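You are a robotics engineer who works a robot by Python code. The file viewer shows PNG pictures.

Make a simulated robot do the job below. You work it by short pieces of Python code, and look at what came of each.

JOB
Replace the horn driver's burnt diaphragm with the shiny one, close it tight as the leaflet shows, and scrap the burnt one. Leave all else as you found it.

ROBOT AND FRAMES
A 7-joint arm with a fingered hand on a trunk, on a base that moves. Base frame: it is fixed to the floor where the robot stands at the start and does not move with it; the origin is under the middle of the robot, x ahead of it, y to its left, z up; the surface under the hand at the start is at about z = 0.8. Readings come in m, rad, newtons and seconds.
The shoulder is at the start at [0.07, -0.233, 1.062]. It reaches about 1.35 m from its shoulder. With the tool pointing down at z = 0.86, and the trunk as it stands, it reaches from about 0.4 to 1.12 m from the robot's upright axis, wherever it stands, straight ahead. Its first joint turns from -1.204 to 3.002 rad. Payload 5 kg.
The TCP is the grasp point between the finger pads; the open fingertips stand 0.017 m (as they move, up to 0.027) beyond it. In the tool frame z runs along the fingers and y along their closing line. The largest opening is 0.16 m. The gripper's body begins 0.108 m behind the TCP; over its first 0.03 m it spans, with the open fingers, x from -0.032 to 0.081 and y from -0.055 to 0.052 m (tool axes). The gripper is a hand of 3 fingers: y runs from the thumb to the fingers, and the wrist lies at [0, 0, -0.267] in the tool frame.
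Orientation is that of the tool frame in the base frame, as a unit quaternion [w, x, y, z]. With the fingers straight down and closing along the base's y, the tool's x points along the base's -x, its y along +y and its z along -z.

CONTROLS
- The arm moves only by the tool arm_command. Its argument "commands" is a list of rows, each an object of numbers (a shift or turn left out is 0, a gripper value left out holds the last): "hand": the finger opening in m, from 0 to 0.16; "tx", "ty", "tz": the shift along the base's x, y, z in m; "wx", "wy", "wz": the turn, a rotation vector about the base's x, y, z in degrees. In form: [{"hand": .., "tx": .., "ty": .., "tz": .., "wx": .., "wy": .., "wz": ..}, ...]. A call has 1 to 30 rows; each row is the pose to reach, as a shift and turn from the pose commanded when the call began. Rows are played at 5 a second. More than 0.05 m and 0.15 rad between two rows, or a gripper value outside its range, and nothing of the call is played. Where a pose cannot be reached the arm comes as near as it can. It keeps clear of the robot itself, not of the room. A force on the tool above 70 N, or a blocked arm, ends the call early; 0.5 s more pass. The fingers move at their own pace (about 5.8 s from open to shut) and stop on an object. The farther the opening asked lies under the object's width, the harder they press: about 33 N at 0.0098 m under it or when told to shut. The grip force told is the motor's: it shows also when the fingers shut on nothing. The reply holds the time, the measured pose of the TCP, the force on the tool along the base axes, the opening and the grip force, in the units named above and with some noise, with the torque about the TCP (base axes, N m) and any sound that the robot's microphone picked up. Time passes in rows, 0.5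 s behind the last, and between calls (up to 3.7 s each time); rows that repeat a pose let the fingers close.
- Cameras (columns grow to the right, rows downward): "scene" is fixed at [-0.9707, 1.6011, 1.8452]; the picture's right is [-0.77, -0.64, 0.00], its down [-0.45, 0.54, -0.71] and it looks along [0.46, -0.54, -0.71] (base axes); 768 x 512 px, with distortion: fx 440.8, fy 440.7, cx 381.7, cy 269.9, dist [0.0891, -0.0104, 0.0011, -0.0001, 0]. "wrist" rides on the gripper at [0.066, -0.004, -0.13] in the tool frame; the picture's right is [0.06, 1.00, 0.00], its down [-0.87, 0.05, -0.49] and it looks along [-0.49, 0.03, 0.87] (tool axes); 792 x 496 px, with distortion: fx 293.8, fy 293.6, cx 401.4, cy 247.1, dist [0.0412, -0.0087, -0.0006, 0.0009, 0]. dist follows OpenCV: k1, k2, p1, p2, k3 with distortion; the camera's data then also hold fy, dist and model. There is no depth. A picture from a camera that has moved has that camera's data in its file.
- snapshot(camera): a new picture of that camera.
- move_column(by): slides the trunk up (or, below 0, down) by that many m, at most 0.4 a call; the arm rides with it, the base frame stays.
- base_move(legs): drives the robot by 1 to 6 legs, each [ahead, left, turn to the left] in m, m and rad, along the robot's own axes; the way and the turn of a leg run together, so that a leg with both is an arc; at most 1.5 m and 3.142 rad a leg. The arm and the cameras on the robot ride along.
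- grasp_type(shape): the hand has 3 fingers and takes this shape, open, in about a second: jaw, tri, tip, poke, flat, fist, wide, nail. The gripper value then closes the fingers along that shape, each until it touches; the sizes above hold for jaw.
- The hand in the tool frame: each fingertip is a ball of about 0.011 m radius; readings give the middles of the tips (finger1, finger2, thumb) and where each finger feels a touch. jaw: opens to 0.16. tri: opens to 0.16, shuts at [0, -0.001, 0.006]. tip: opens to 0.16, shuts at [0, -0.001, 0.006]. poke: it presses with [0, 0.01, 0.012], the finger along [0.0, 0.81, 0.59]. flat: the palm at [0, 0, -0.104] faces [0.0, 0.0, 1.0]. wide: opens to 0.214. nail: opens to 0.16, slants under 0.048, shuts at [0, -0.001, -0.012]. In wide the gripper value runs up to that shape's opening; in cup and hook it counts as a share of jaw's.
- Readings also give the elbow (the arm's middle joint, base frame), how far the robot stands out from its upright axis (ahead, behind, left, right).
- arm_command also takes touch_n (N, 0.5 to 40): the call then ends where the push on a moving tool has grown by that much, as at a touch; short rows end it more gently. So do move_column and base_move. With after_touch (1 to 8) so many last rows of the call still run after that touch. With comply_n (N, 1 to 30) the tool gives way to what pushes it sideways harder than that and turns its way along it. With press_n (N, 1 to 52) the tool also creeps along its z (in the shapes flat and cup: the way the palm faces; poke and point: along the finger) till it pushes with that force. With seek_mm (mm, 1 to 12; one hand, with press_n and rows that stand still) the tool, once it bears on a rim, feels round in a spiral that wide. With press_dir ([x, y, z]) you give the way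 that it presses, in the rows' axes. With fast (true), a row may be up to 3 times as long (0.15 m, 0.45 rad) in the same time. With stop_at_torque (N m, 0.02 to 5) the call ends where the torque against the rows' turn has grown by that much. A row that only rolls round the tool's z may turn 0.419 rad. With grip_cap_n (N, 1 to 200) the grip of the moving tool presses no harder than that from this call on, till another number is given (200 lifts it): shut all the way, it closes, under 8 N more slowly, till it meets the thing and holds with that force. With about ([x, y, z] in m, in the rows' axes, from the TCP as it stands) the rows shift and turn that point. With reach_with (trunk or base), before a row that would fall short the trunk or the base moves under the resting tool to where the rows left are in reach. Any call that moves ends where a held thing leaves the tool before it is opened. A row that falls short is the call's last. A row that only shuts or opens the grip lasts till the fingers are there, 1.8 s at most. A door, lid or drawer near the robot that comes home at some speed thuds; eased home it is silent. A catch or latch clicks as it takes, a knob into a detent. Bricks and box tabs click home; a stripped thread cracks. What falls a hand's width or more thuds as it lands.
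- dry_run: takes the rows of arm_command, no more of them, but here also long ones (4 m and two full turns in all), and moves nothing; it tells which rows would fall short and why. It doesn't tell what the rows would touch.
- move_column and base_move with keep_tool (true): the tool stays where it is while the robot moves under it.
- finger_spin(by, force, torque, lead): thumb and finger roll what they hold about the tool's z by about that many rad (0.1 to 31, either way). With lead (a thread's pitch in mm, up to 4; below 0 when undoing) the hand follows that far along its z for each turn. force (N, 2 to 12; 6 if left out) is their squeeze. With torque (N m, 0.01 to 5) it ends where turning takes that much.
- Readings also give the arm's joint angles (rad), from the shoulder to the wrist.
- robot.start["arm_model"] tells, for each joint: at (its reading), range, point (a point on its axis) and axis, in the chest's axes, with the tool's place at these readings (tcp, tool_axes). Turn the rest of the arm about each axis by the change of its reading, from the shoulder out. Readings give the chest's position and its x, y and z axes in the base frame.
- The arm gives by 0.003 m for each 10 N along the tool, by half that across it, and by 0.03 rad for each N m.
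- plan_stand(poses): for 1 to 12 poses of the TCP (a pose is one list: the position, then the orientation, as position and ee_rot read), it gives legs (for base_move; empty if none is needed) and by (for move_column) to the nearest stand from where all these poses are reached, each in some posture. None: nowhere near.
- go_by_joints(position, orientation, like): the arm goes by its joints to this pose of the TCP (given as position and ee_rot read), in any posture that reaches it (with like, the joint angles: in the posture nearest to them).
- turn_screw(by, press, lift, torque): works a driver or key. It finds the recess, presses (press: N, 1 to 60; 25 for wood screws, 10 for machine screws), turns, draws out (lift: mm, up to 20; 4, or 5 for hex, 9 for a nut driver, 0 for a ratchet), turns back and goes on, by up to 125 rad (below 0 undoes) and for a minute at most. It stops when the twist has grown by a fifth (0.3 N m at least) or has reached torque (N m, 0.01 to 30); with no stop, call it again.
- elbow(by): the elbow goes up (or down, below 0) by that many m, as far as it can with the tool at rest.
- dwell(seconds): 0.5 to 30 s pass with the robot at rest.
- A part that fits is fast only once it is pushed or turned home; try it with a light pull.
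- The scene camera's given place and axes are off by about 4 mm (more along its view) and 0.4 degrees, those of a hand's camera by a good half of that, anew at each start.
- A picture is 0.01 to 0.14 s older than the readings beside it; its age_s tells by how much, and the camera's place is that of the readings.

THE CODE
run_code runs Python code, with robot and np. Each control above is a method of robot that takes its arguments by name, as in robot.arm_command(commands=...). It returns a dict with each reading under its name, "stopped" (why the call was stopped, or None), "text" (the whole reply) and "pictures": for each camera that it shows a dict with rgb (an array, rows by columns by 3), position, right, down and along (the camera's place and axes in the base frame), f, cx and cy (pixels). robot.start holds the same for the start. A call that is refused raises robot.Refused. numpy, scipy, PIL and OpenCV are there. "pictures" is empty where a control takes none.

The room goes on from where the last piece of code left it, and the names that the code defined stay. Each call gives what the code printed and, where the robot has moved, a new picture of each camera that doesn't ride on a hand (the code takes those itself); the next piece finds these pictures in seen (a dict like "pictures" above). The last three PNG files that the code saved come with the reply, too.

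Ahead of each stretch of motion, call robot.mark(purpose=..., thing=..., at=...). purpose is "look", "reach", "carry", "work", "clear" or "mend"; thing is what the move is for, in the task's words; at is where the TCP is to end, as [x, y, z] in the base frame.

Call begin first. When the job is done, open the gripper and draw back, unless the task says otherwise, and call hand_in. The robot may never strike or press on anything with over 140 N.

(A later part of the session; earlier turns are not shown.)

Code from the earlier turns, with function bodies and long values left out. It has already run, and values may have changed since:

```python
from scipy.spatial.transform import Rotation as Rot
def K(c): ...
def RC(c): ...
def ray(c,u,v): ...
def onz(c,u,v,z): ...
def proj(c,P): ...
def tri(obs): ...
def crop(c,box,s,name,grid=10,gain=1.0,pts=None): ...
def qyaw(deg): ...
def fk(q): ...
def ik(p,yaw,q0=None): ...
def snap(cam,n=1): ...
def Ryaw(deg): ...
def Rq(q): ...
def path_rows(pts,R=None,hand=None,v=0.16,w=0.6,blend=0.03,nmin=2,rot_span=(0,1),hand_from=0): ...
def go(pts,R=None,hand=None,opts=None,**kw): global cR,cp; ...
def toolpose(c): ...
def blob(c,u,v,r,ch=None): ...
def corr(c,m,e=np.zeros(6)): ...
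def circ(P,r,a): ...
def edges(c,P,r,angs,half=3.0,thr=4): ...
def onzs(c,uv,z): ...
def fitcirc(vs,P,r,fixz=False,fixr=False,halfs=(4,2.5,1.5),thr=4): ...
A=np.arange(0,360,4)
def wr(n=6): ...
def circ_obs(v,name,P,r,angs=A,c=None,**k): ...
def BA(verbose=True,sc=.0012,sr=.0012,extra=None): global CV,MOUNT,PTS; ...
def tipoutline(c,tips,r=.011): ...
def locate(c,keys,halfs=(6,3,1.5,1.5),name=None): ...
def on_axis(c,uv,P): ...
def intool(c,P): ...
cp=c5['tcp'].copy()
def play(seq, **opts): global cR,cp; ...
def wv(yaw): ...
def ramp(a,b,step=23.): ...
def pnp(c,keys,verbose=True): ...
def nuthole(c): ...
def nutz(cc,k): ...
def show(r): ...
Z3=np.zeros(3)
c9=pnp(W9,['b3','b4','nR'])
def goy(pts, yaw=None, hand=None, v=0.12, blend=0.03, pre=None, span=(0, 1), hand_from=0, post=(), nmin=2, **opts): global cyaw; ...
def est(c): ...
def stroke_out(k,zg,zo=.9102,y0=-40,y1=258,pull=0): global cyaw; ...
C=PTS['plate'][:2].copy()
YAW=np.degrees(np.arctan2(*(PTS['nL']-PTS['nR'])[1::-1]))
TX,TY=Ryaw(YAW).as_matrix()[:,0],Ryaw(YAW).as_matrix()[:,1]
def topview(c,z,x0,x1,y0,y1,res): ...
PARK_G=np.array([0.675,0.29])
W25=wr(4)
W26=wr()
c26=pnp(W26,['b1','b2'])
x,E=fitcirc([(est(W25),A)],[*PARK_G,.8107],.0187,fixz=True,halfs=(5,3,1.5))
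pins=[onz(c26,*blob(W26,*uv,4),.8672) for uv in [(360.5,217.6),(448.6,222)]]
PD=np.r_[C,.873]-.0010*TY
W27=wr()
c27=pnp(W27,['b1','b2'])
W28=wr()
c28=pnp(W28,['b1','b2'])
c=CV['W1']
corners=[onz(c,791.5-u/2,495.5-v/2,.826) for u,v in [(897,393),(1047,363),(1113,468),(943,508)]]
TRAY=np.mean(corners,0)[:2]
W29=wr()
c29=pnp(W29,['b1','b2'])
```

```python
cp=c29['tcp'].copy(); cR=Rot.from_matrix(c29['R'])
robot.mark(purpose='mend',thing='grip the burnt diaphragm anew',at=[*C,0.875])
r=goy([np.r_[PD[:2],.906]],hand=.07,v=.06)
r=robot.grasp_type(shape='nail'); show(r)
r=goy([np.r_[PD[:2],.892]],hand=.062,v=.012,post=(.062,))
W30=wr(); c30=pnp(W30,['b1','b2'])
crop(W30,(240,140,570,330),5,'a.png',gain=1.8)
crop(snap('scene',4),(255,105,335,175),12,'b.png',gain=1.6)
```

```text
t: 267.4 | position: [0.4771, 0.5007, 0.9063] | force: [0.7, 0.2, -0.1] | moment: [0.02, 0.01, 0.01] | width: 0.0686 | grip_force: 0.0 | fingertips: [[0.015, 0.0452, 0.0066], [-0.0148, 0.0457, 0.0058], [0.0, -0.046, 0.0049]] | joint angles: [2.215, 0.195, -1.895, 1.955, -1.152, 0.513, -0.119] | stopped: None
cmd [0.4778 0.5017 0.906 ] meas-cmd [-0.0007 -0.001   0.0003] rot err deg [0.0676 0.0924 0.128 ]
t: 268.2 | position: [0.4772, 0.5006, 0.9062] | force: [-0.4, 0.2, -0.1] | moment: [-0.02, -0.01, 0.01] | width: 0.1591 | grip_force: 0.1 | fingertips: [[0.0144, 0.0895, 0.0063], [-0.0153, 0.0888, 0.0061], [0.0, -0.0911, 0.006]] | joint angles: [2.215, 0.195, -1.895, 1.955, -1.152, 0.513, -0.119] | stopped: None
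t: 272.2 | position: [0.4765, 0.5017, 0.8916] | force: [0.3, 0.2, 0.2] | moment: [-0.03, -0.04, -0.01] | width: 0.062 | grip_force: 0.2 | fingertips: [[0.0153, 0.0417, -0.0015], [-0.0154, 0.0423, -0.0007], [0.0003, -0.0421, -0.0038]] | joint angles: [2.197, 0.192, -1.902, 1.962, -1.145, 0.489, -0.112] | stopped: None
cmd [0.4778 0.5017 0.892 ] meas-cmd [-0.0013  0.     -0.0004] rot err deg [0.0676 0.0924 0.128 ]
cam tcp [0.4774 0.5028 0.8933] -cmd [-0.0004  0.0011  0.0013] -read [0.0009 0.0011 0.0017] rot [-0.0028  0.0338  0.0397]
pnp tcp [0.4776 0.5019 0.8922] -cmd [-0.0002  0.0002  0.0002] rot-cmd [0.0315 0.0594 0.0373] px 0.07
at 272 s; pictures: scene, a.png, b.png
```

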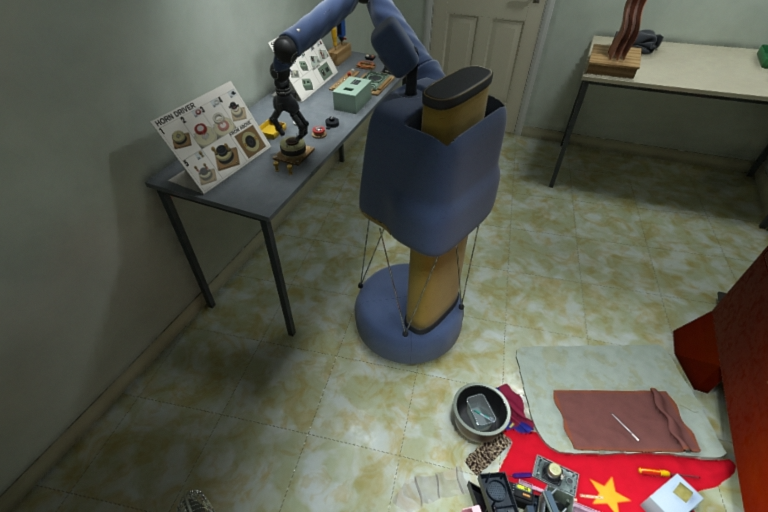

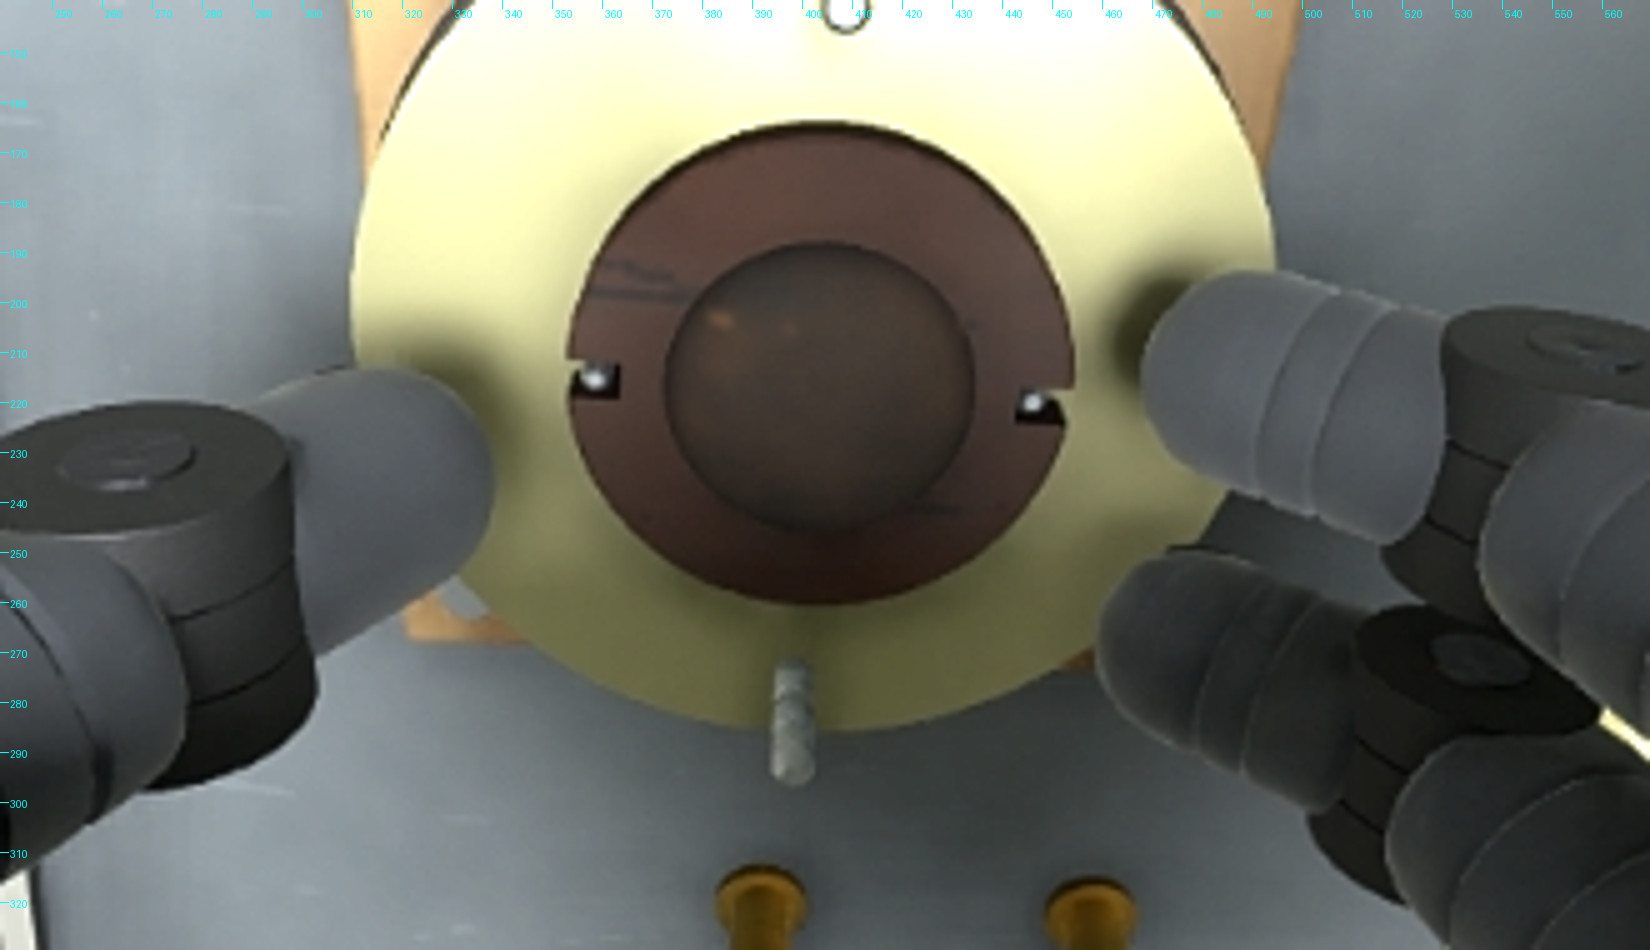

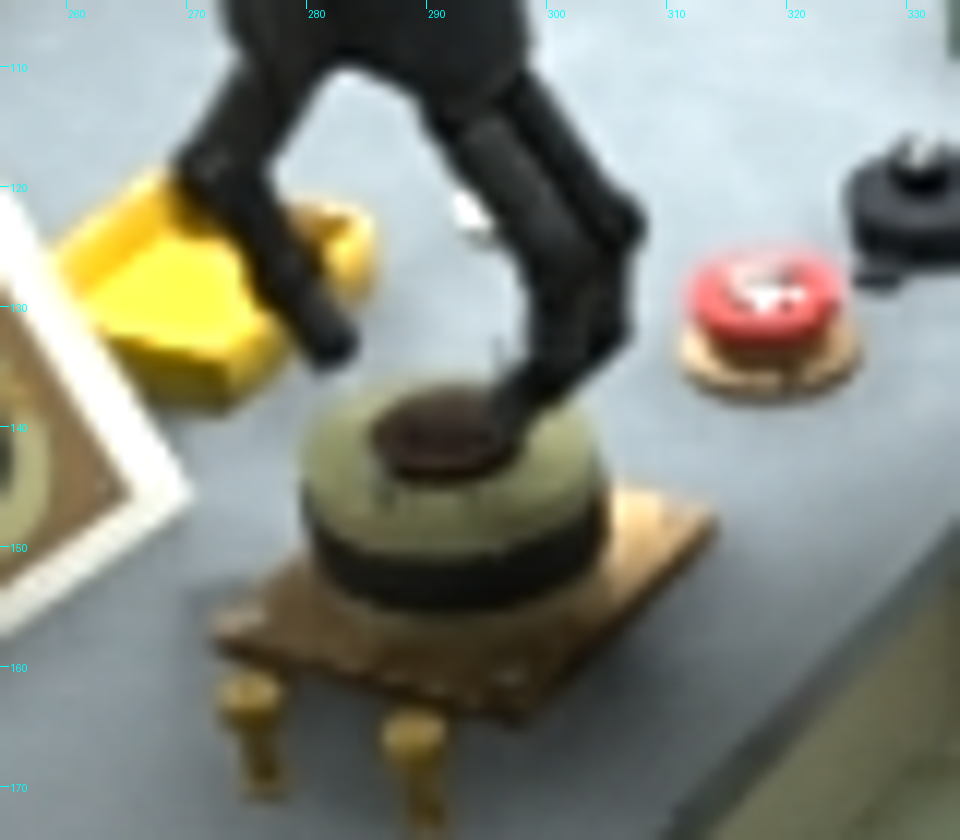

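```python
TILT=0.
def Ryaw(deg): return Rot.from_euler('z',deg,degrees=True)*Rot.from_quat([0,1,0,0])*Rot.from_euler('x',TILT,degrees=True)
TILT=-1.6
R=Ryaw(YAW).as_matrix(); print('thumb dz',(R@[0,-.04,0])[2],'finger dz',(R@[0,.04,0])[2])
assert (R@[0,-.04,0])[2]<0
r=goy([np.r_[PD[:2],.861]],hand=.057,v=.018,touch_n=3)
W31=wr(); c31=pnp(W31,['b1','b2'])
crop(W31,(240,140,570,330),5,'a.png',gain=1.8)
print([c31['tcp']+c31['R']@t for t in r['fingertips']])
```

```text
thumb dz -0.0011168655489427557 finger dz 0.0011168655489427557
t: 275.0 | position: [0.4775, 0.5022, 0.8693] | force: [0.0, 0.8, 1.2] | moment: [0.02, 0.02, 0.02] | width: 0.0567 | grip_force: 0.1 | fingertips: [[0.0147, 0.0388, -0.0046], [-0.0154, 0.039, -0.0048], [-0.0001, -0.0401, -0.0061]] | touch: [-, -, [0.0025, -0.0381, 0.0078]] | joint angles: [2.162, 0.183, -1.916, 1.95, -1.145, 0.482, -0.12] | stopped in row 11: the force on the tool changed by as much as was asked; the commanded pose now lies on the row's line, as far along as the tool got | stopped: stopped in row 11: the force on the tool changed by as much as was asked; the commanded pose now lies on the row's line, as far along as the tool got
cmd [0.4778 0.5017 0.861 ] meas-cmd [-0.0003  0.0005  0.0083] rot err deg [ 0.1678 -0.0167 -0.0342]
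cam tcp [0.4798 0.5018 0.8693] -cmd [0.0021 0.0001 0.0083] -read [ 0.0023 -0.0004 -0.    ] rot [-0.0413  0.1147 -0.0331]
pnp tcp [0.4787 0.502  0.8691] -cmd [0.0009 0.0003 0.0081] rot-cmd [ 0.0644  0.0487 -0.0157] px 0.02
[array([0.4463, 0.4763, 0.8748]), array([0.437 , 0.5049, 0.875 ]), array([0.517 , 0.5142, 0.874 ])]
at 275 s; pictures: scene, a.png
```

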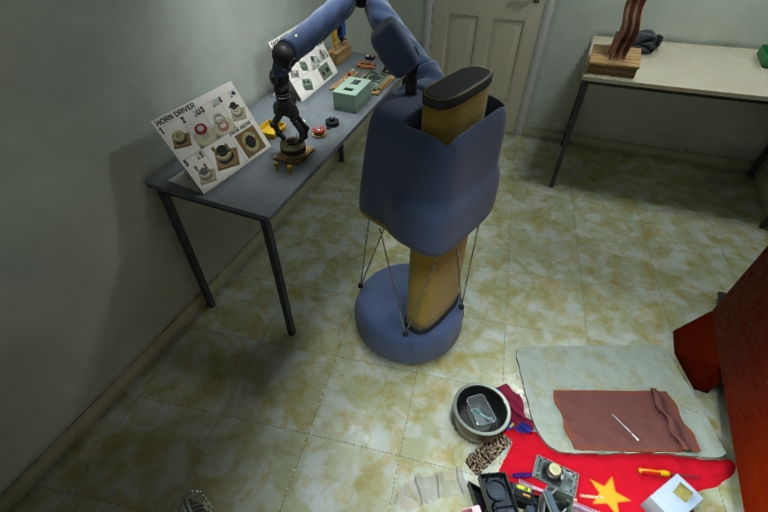

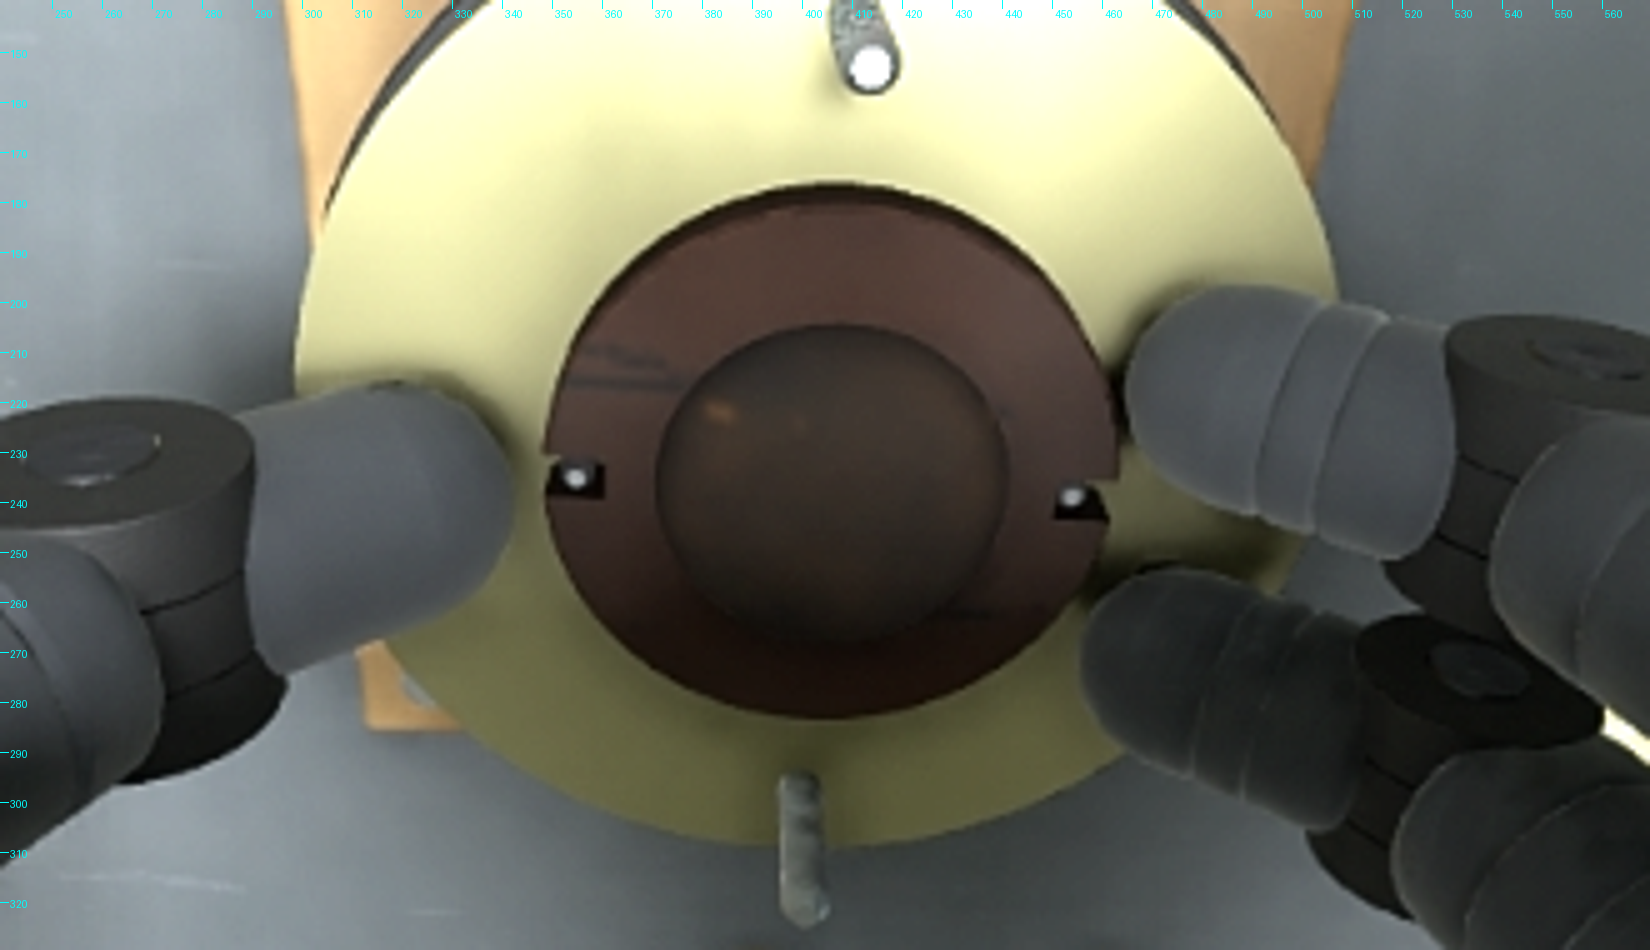

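```python
def ontool(c,u,v,axis,val):
    o,d=ray(c,u,v); o=intool(c,o); d=c['R'].T@d; return o+d*(val-o[axis])/d[axis]
for nm,c,th,f1,f2 in [('tip .048',c28,(298.5,226.5),(528,203),(511,264)),('tip .009',c9,(328,227.5),(476,199),(466,259.5)),('nail .062',c30,(265,231),(556,208),(535,271)),('nail .057',c31,(257,229.5),(556,210),(534.5,273))]:
    T=np.array(c['read']['fingertips']); print(nm)
    for k,(uv,x) in enumerate([(f1,.028),(f2,-.002),(th,.0145)]):
        p=ontool(c,*uv,0,x); d=T[k]-p; print('  joint',p*1000,'tip',T[k]*1000,'len',np.hypot(d[1],d[2]).round(4),'slant',np.degrees(np.arctan2(abs(d[1]),d[2])).round())
print('nail corner f2',ontool(c31,470,252,2,.0075),'thumb',ontool(c31,320,216,2,.0078))
c25=est(W25); print('tip shape: f2',ontool(c25,484,243,2,.018),'thumb',ontool(c28,325,209,2,.018))
Wx=snap('wrist',16)
crop(Wx,(280,195,370,285),12,'a.png',gain=3.0); crop(Wx,(440,185,530,305),10,'b.png',gain=4.0); crop(W25,(440,175,530,295),10,'c.png',gain=3.0)
```

```text
tip .048
  joint [ 28.      49.2543 -17.9446] tip [14.8 35.   5.8] len 0.0277 slant 31.0
  joint [ -2.      50.2673 -16.4488] tip [-14.8  35.    6.2] len 0.0273 slant 34.0
  joint [ 14.5    -42.3311 -22.2109] tip [  0.4 -35.1   5. ] len 0.0282 slant 15.0
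tip .009
  joint [ 28.      28.7212 -16.2268] tip [14.6  9.6  6.7] len 0.0299 slant 40.0
  joint [ -2.      30.0727 -14.3773] tip [-14.9  10.1   5.8] len 0.0284 slant 45.0
  joint [ 14.5    -30.6968 -21.7295] tip [ -0.4 -19.    4. ] len 0.0283 slant 24.0
nail .062
  joint [ 28.      58.5429 -22.1291] tip [15.3 41.7 -1.5] len 0.0266 slant 39.0
  joint [ -2.      59.2381 -21.3767] tip [-15.4  42.3  -0.7] len 0.0267 slant 39.0
  joint [ 14.5    -53.3569 -27.6122] tip [  0.3 -42.1  -3.8] len 0.0263 slant 25.0
nail .057
  joint [ 28.      57.5308 -24.3043] tip [14.7 38.8 -4.6] len 0.0272 slant 44.0
  joint [ -2.      58.3568 -23.0083] tip [-15.4  39.   -4.8] len 0.0266 slant 47.0
  joint [ 14.5    -56.7141 -26.7019] tip [ -0.1 -40.1  -6.1] len 0.0265 slant 39.0
nail corner f2 [-0.0103  0.038   0.0075] thumb [ 0.0062 -0.0414  0.0078]
tip shape: f2 [-0.01    0.0482  0.018 ] thumb [ 0.0059 -0.0412  0.018 ]
at 275 s; pictures: a.png, b.png, c.png
```

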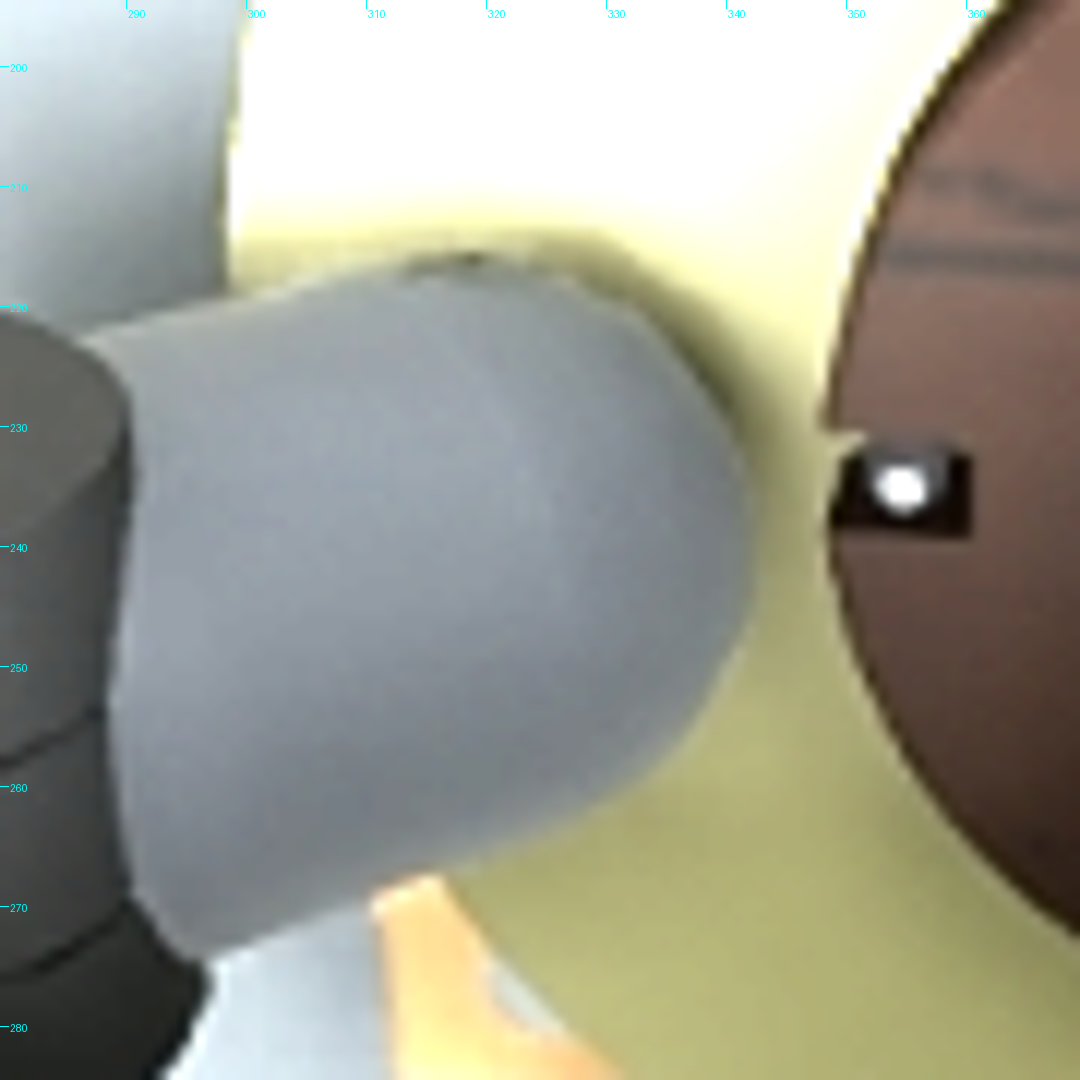

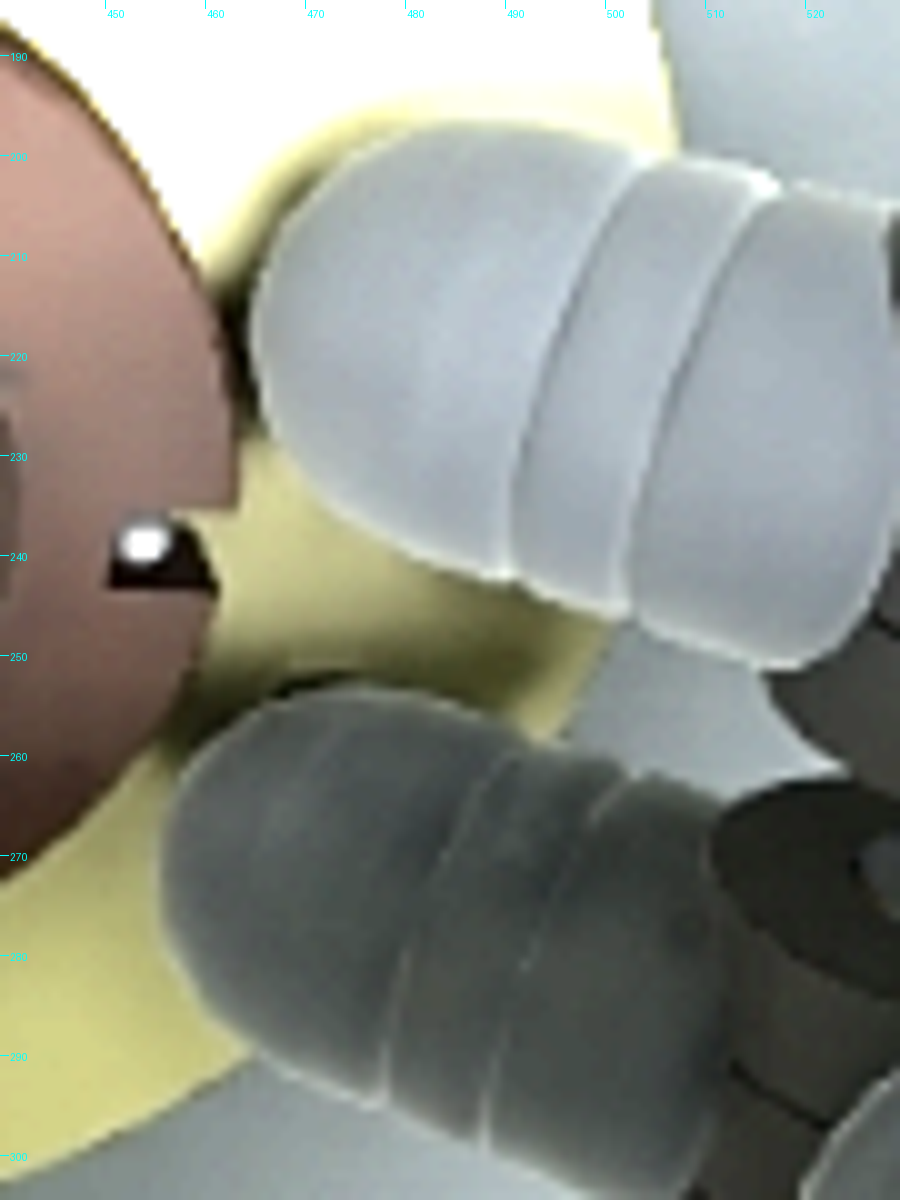

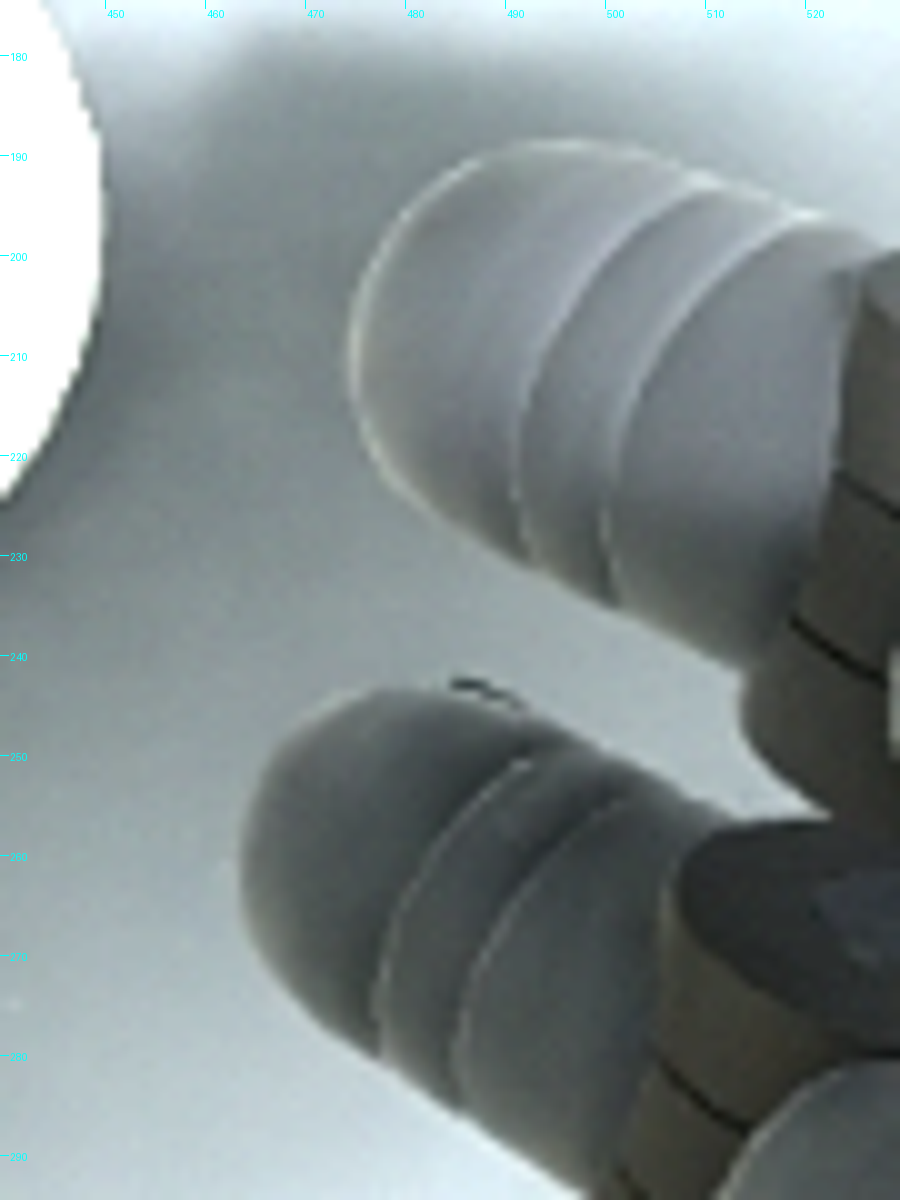

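```python
cp[2]=.8691; TILT=0.
P=np.r_[PD[:2],.8691]
r=play([(P-[0,0,.002],wv(YAW),.051),(P-[0,0,.0045],wv(YAW),.051)])
r=play([(cp.copy(),Z3,None)]*4,press_n=10)
W32=wr(); c32=pnp(W32,['b1','b2'])
crop(W32,(240,140,570,330),5,'a.png',gain=1.8)
print([c32['tcp']+c32['R']@t for t in r['fingertips']])
```

```text
t: 275.8 | position: [0.4778, 0.5013, 0.8642] | force: [-0.8, -0.6, 2.0] | moment: [0.0, -0.11, 0.0] | width: 0.0537 | grip_force: 5.3 | fingertips: [[0.0147, 0.0357, -0.0078], [-0.0155, 0.0367, -0.0067], [-0.0001, -0.0373, -0.0087]] | touch: [-, -, [0.0027, -0.031, 0.0023]] | joint angles: [2.161, 0.19, -1.913, 1.972, -1.134, 0.445, -0.103] | stopped: None
cmd [0.4778 0.5017 0.8646] meas-cmd [ 0.     -0.0004 -0.0004] rot err deg [0.1354 0.185  0.0604]
t: 277.0 | position: [0.4771, 0.5009, 0.862] | force: [-1.5, 0.3, 6.9] | mean force: [-0.02, -0.33, 5.86] | moment: [-0.05, 0.06, -0.03] | width: 0.0513 | grip_force: 3.6 | fingertips: [[0.0153, 0.0348, -0.0096], [-0.0152, 0.0358, -0.0085], [-0.0003, -0.0375, -0.0103]] | touch: [[0.0139, 0.0294, -0.0005], [-0.0123, 0.0302, -0.0002], [0.0011, -0.0288, -0.0018]] | joint angles: [2.155, 0.188, -1.915, 1.97, -1.134, 0.442, -0.105] | stopped: None
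cmd [0.4778 0.5017 0.8646] meas-cmd [-0.0007 -0.0008 -0.0026] rot err deg [0.2279 0.1173 0.0604]
cam tcp [0.4783 0.5023 0.8627] -cmd [ 0.0006  0.0006 -0.0019] -read [0.0012 0.0014 0.0007] rot [0.2345 0.0312 0.1242]
pnp tcp [0.478  0.5019 0.8627] -cmd [ 0.0002  0.0002 -0.0019] rot-cmd [0.2302 0.0734 0.0468] px 0.06
[array([0.4495, 0.4767, 0.8722]), array([0.4393, 0.5055, 0.8712]), array([0.5136, 0.5135, 0.873 ])]
at 277 s; pictures: scene, a.png
```

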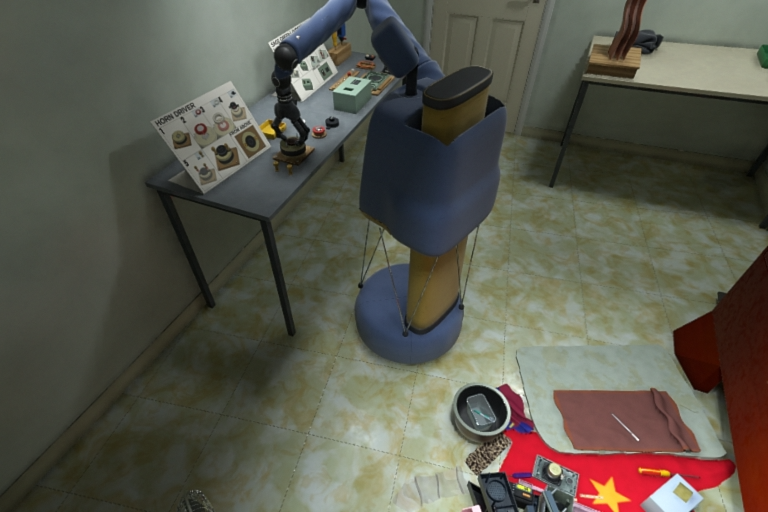

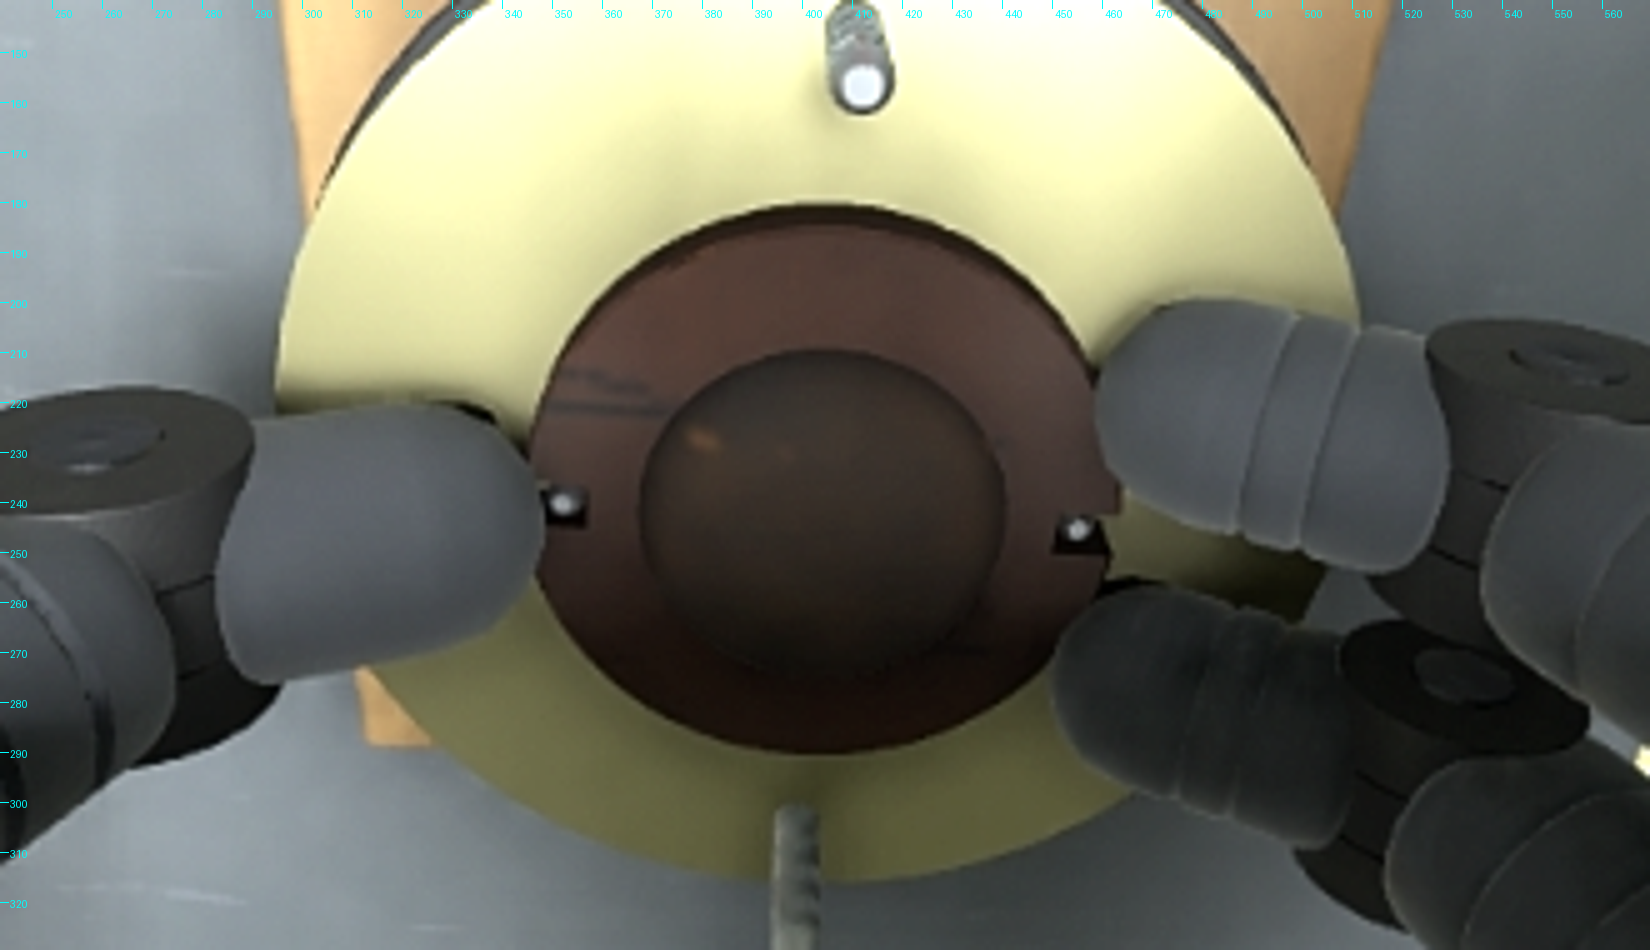

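```python
r=play([(cp.copy(),Z3,0.0)]*5,press_n=8,grip_cap_n=14)
W33=wr(); c33=pnp(W33,['b1','b2'])
crop(W33,(240,140,570,330),5,'a.png',gain=1.8)
print([c33['tcp']+c33['R']@t for t in r['fingertips']])
```

```text
t: 278.1 | position: [0.4774, 0.5017, 0.8599] | force: [-1.9, 0.0, 7.3] | mean force: [-0.85, -0.17, 6.34] | moment: [-0.02, 0.09, -0.03] | width: 0.0497 | grip_force: 4.7 | fingertips: [[0.0149, 0.0346, -0.0106], [-0.0151, 0.0358, -0.0096], [0.0002, -0.0366, -0.0115]] | touch: [[0.0126, 0.0282, -0.0045], [-0.0125, 0.0296, -0.0009], [0.001, -0.0282, -0.0044]] | joint angles: [2.154, 0.188, -1.916, 1.969, -1.134, 0.442, -0.105] | stopped: None
cmd [0.4778 0.5017 0.8646] meas-cmd [-0.0004  0.     -0.0047] rot err deg [0.2031 0.2775 0.0604]
cam tcp [0.4796 0.5027 0.8627] -cmd [ 0.0018  0.001  -0.0019] -read [0.0022 0.001  0.0028] rot [0.2256 0.184  0.0425]
pnp tcp [0.4781 0.5018 0.8613] -cmd [ 0.0003  0.0001 -0.0033] rot-cmd [0.2127 0.234  0.0299] px 0.02
[array([0.4496, 0.4771, 0.8719]), array([0.4394, 0.5053, 0.871 ]), array([0.513 , 0.5127, 0.8726])]
at 278 s; pictures: scene, a.png
```

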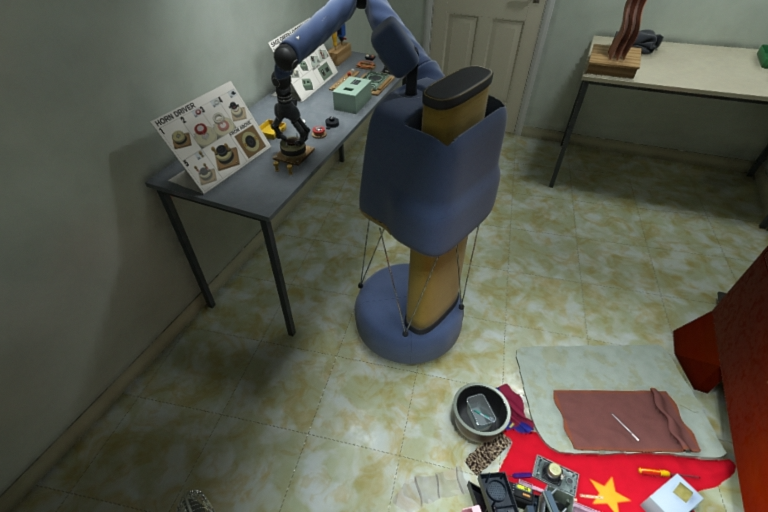

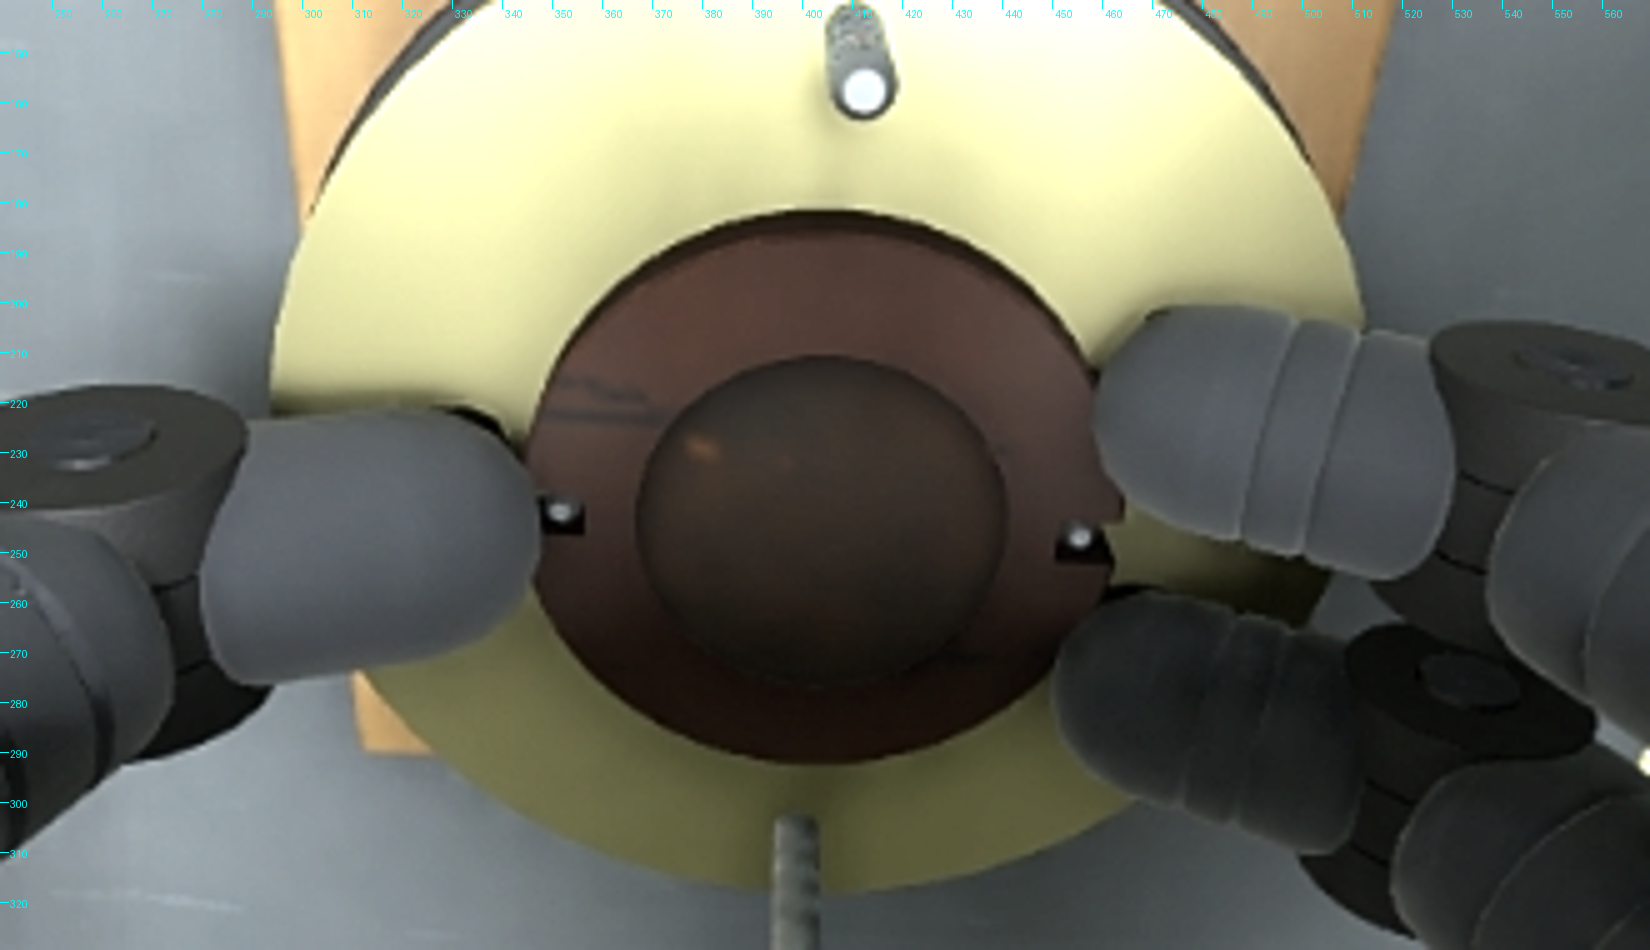

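```python
r=play([(cp.copy(),Z3,0.0)]*6,press_n=8)
W34=wr(); c34=pnp(W34,['b1','b2'])
crop(W34,(240,140,570,330),5,'a.png',gain=1.8)
print([c34['tcp']+c34['R']@t for t in r['fingertips']])
```

```text
t: 279.5 | position: [0.4774, 0.5017, 0.8599] | force: [-0.4, -0.7, 7.6] | mean force: [-1.11, -0.28, 7.43] | moment: [0.04, 0.09, -0.02] | width: 0.0497 | grip_force: 4.5 | fingertips: [[0.0149, 0.0346, -0.0106], [-0.0151, 0.0358, -0.0096], [0.0002, -0.0366, -0.0115]] | touch: [[0.0145, 0.0273, -0.0044], [-0.0118, 0.0302, -0.0007], [0.0012, -0.0279, -0.0039]] | joint angles: [2.154, 0.188, -1.916, 1.969, -1.134, 0.442, -0.105] | stopped: None
cmd [0.4778 0.5017 0.8646] meas-cmd [-0.0004  0.     -0.0047] rot err deg [0.2031 0.2775 0.0604]
cam tcp [0.4796 0.5027 0.8628] -cmd [ 0.0018  0.001  -0.0018] -read [0.0022 0.001  0.0029] rot [0.2476 0.1784 0.0464]
pnp tcp [0.4781 0.5019 0.8612] -cmd [ 0.0003  0.0002 -0.0034] rot-cmd [0.224  0.2313 0.029 ] px 0.03
[array([0.4497, 0.4771, 0.8718]), array([0.4394, 0.5054, 0.871 ]), array([0.5131, 0.5127, 0.8726])]
at 280 s; pictures: scene, a.png
```

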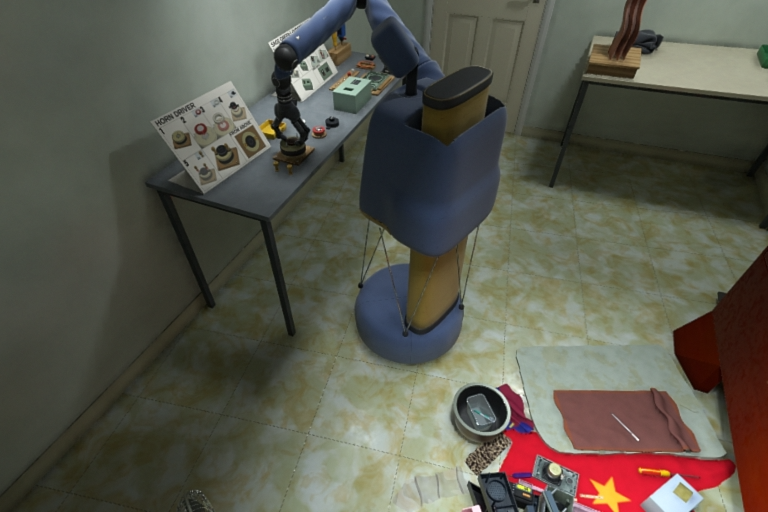

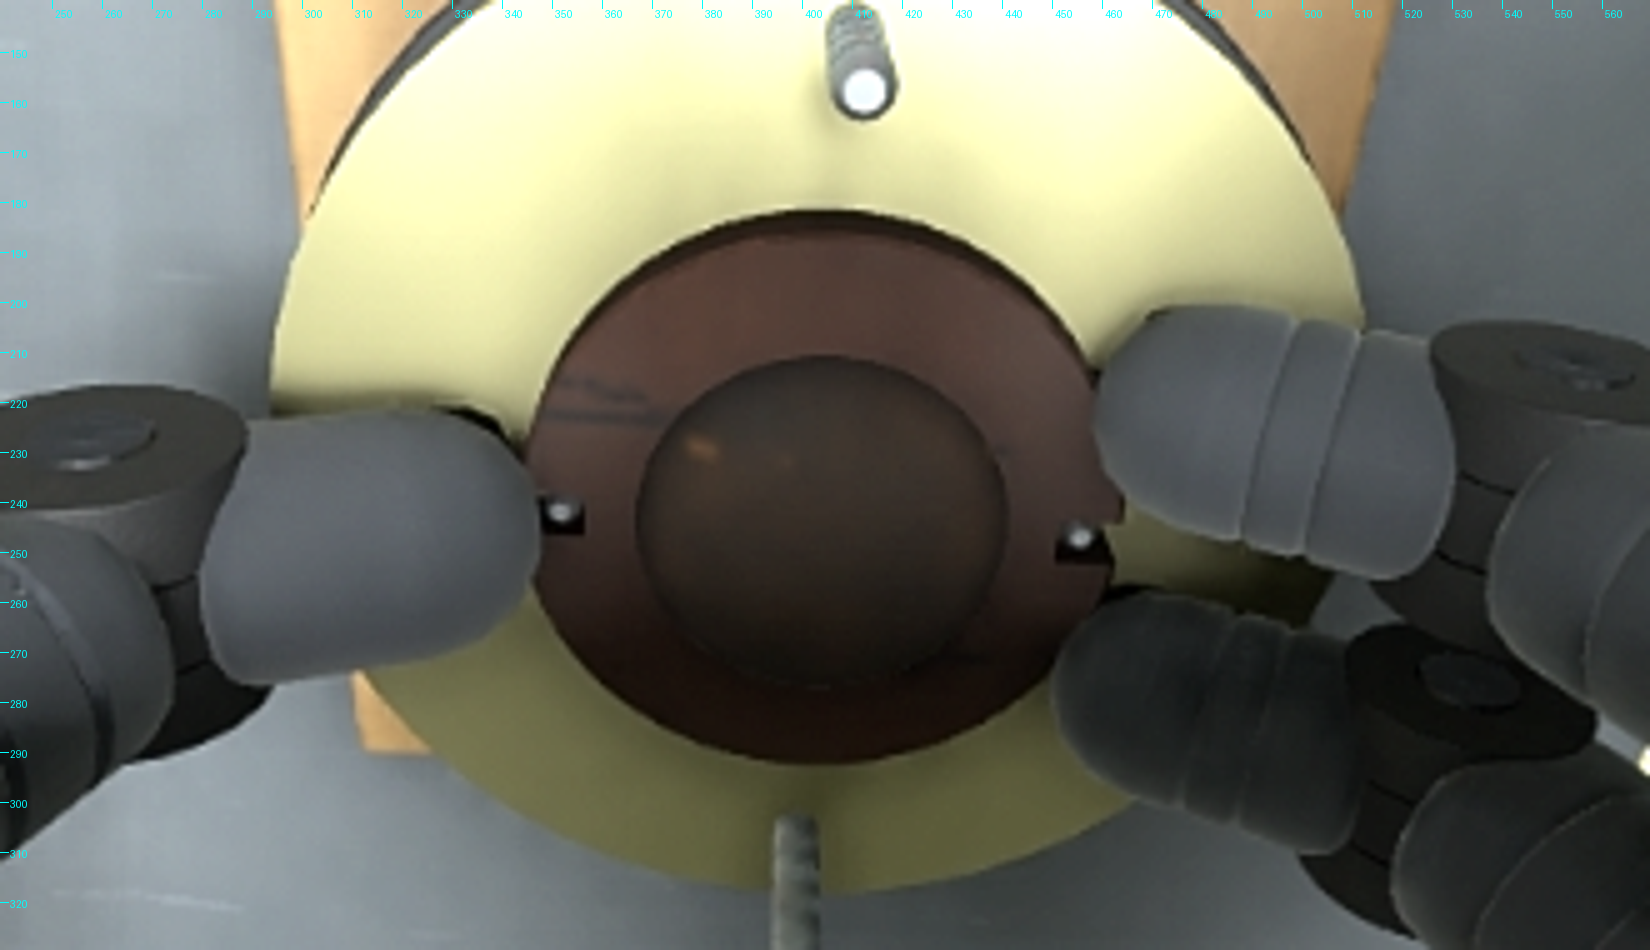

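```python
cp[2]=.8612-.0022
robot.mark(purpose='carry',thing='burnt diaphragm to the scrap tray',at=[*TRAY,0.83])
r=goy([cp+[0,0,.008]],v=.012,hand=.038)
W35=wr(); c35=pnp(W35,['b1','b2'])
crop(W35,(240,140,570,330),5,'a.png',gain=1.8)
print([c35['tcp']+c35['R']@t for t in r['fingertips']])
```

```text
t: 281.9 | position: [0.4779, 0.5007, 0.8662] | force: [0.3, 0.1, -0.4] | moment: [0.0, -0.06, 0.02] | width: 0.0498 | grip_force: 5.0 | fingertips: [[0.0149, 0.0346, -0.0106], [-0.0153, 0.0349, -0.0102], [-0.0001, -0.0362, -0.0115]] | touch: [[0.0106, 0.0276, -0.0073], [-0.0114, 0.0279, -0.0064], [-0.0005, -0.0269, -0.0078]] | joint angles: [2.159, 0.19, -1.909, 1.97, -1.14, 0.447, -0.105] | stopped: None
cmd [0.4778 0.5017 0.867 ] meas-cmd [ 0.0001 -0.001  -0.0008] rot err deg [0.2279 0.1173 0.0604]
cam tcp [0.4784 0.5015 0.8674] -cmd [ 0.0006 -0.0002  0.0004] -read [0.0005 0.0008 0.0012] rot [0.1377 0.0485 0.1016]
pnp tcp [0.4779 0.502  0.8661] -cmd [ 0.0001  0.0003 -0.0009] rot-cmd [0.1913 0.0861 0.0443] px 0.05
[array([0.4494, 0.4773, 0.8767]), array([0.44  , 0.506 , 0.8764]), array([0.5123, 0.5131, 0.8776])]
at 282 s; pictures: scene, a.png
```

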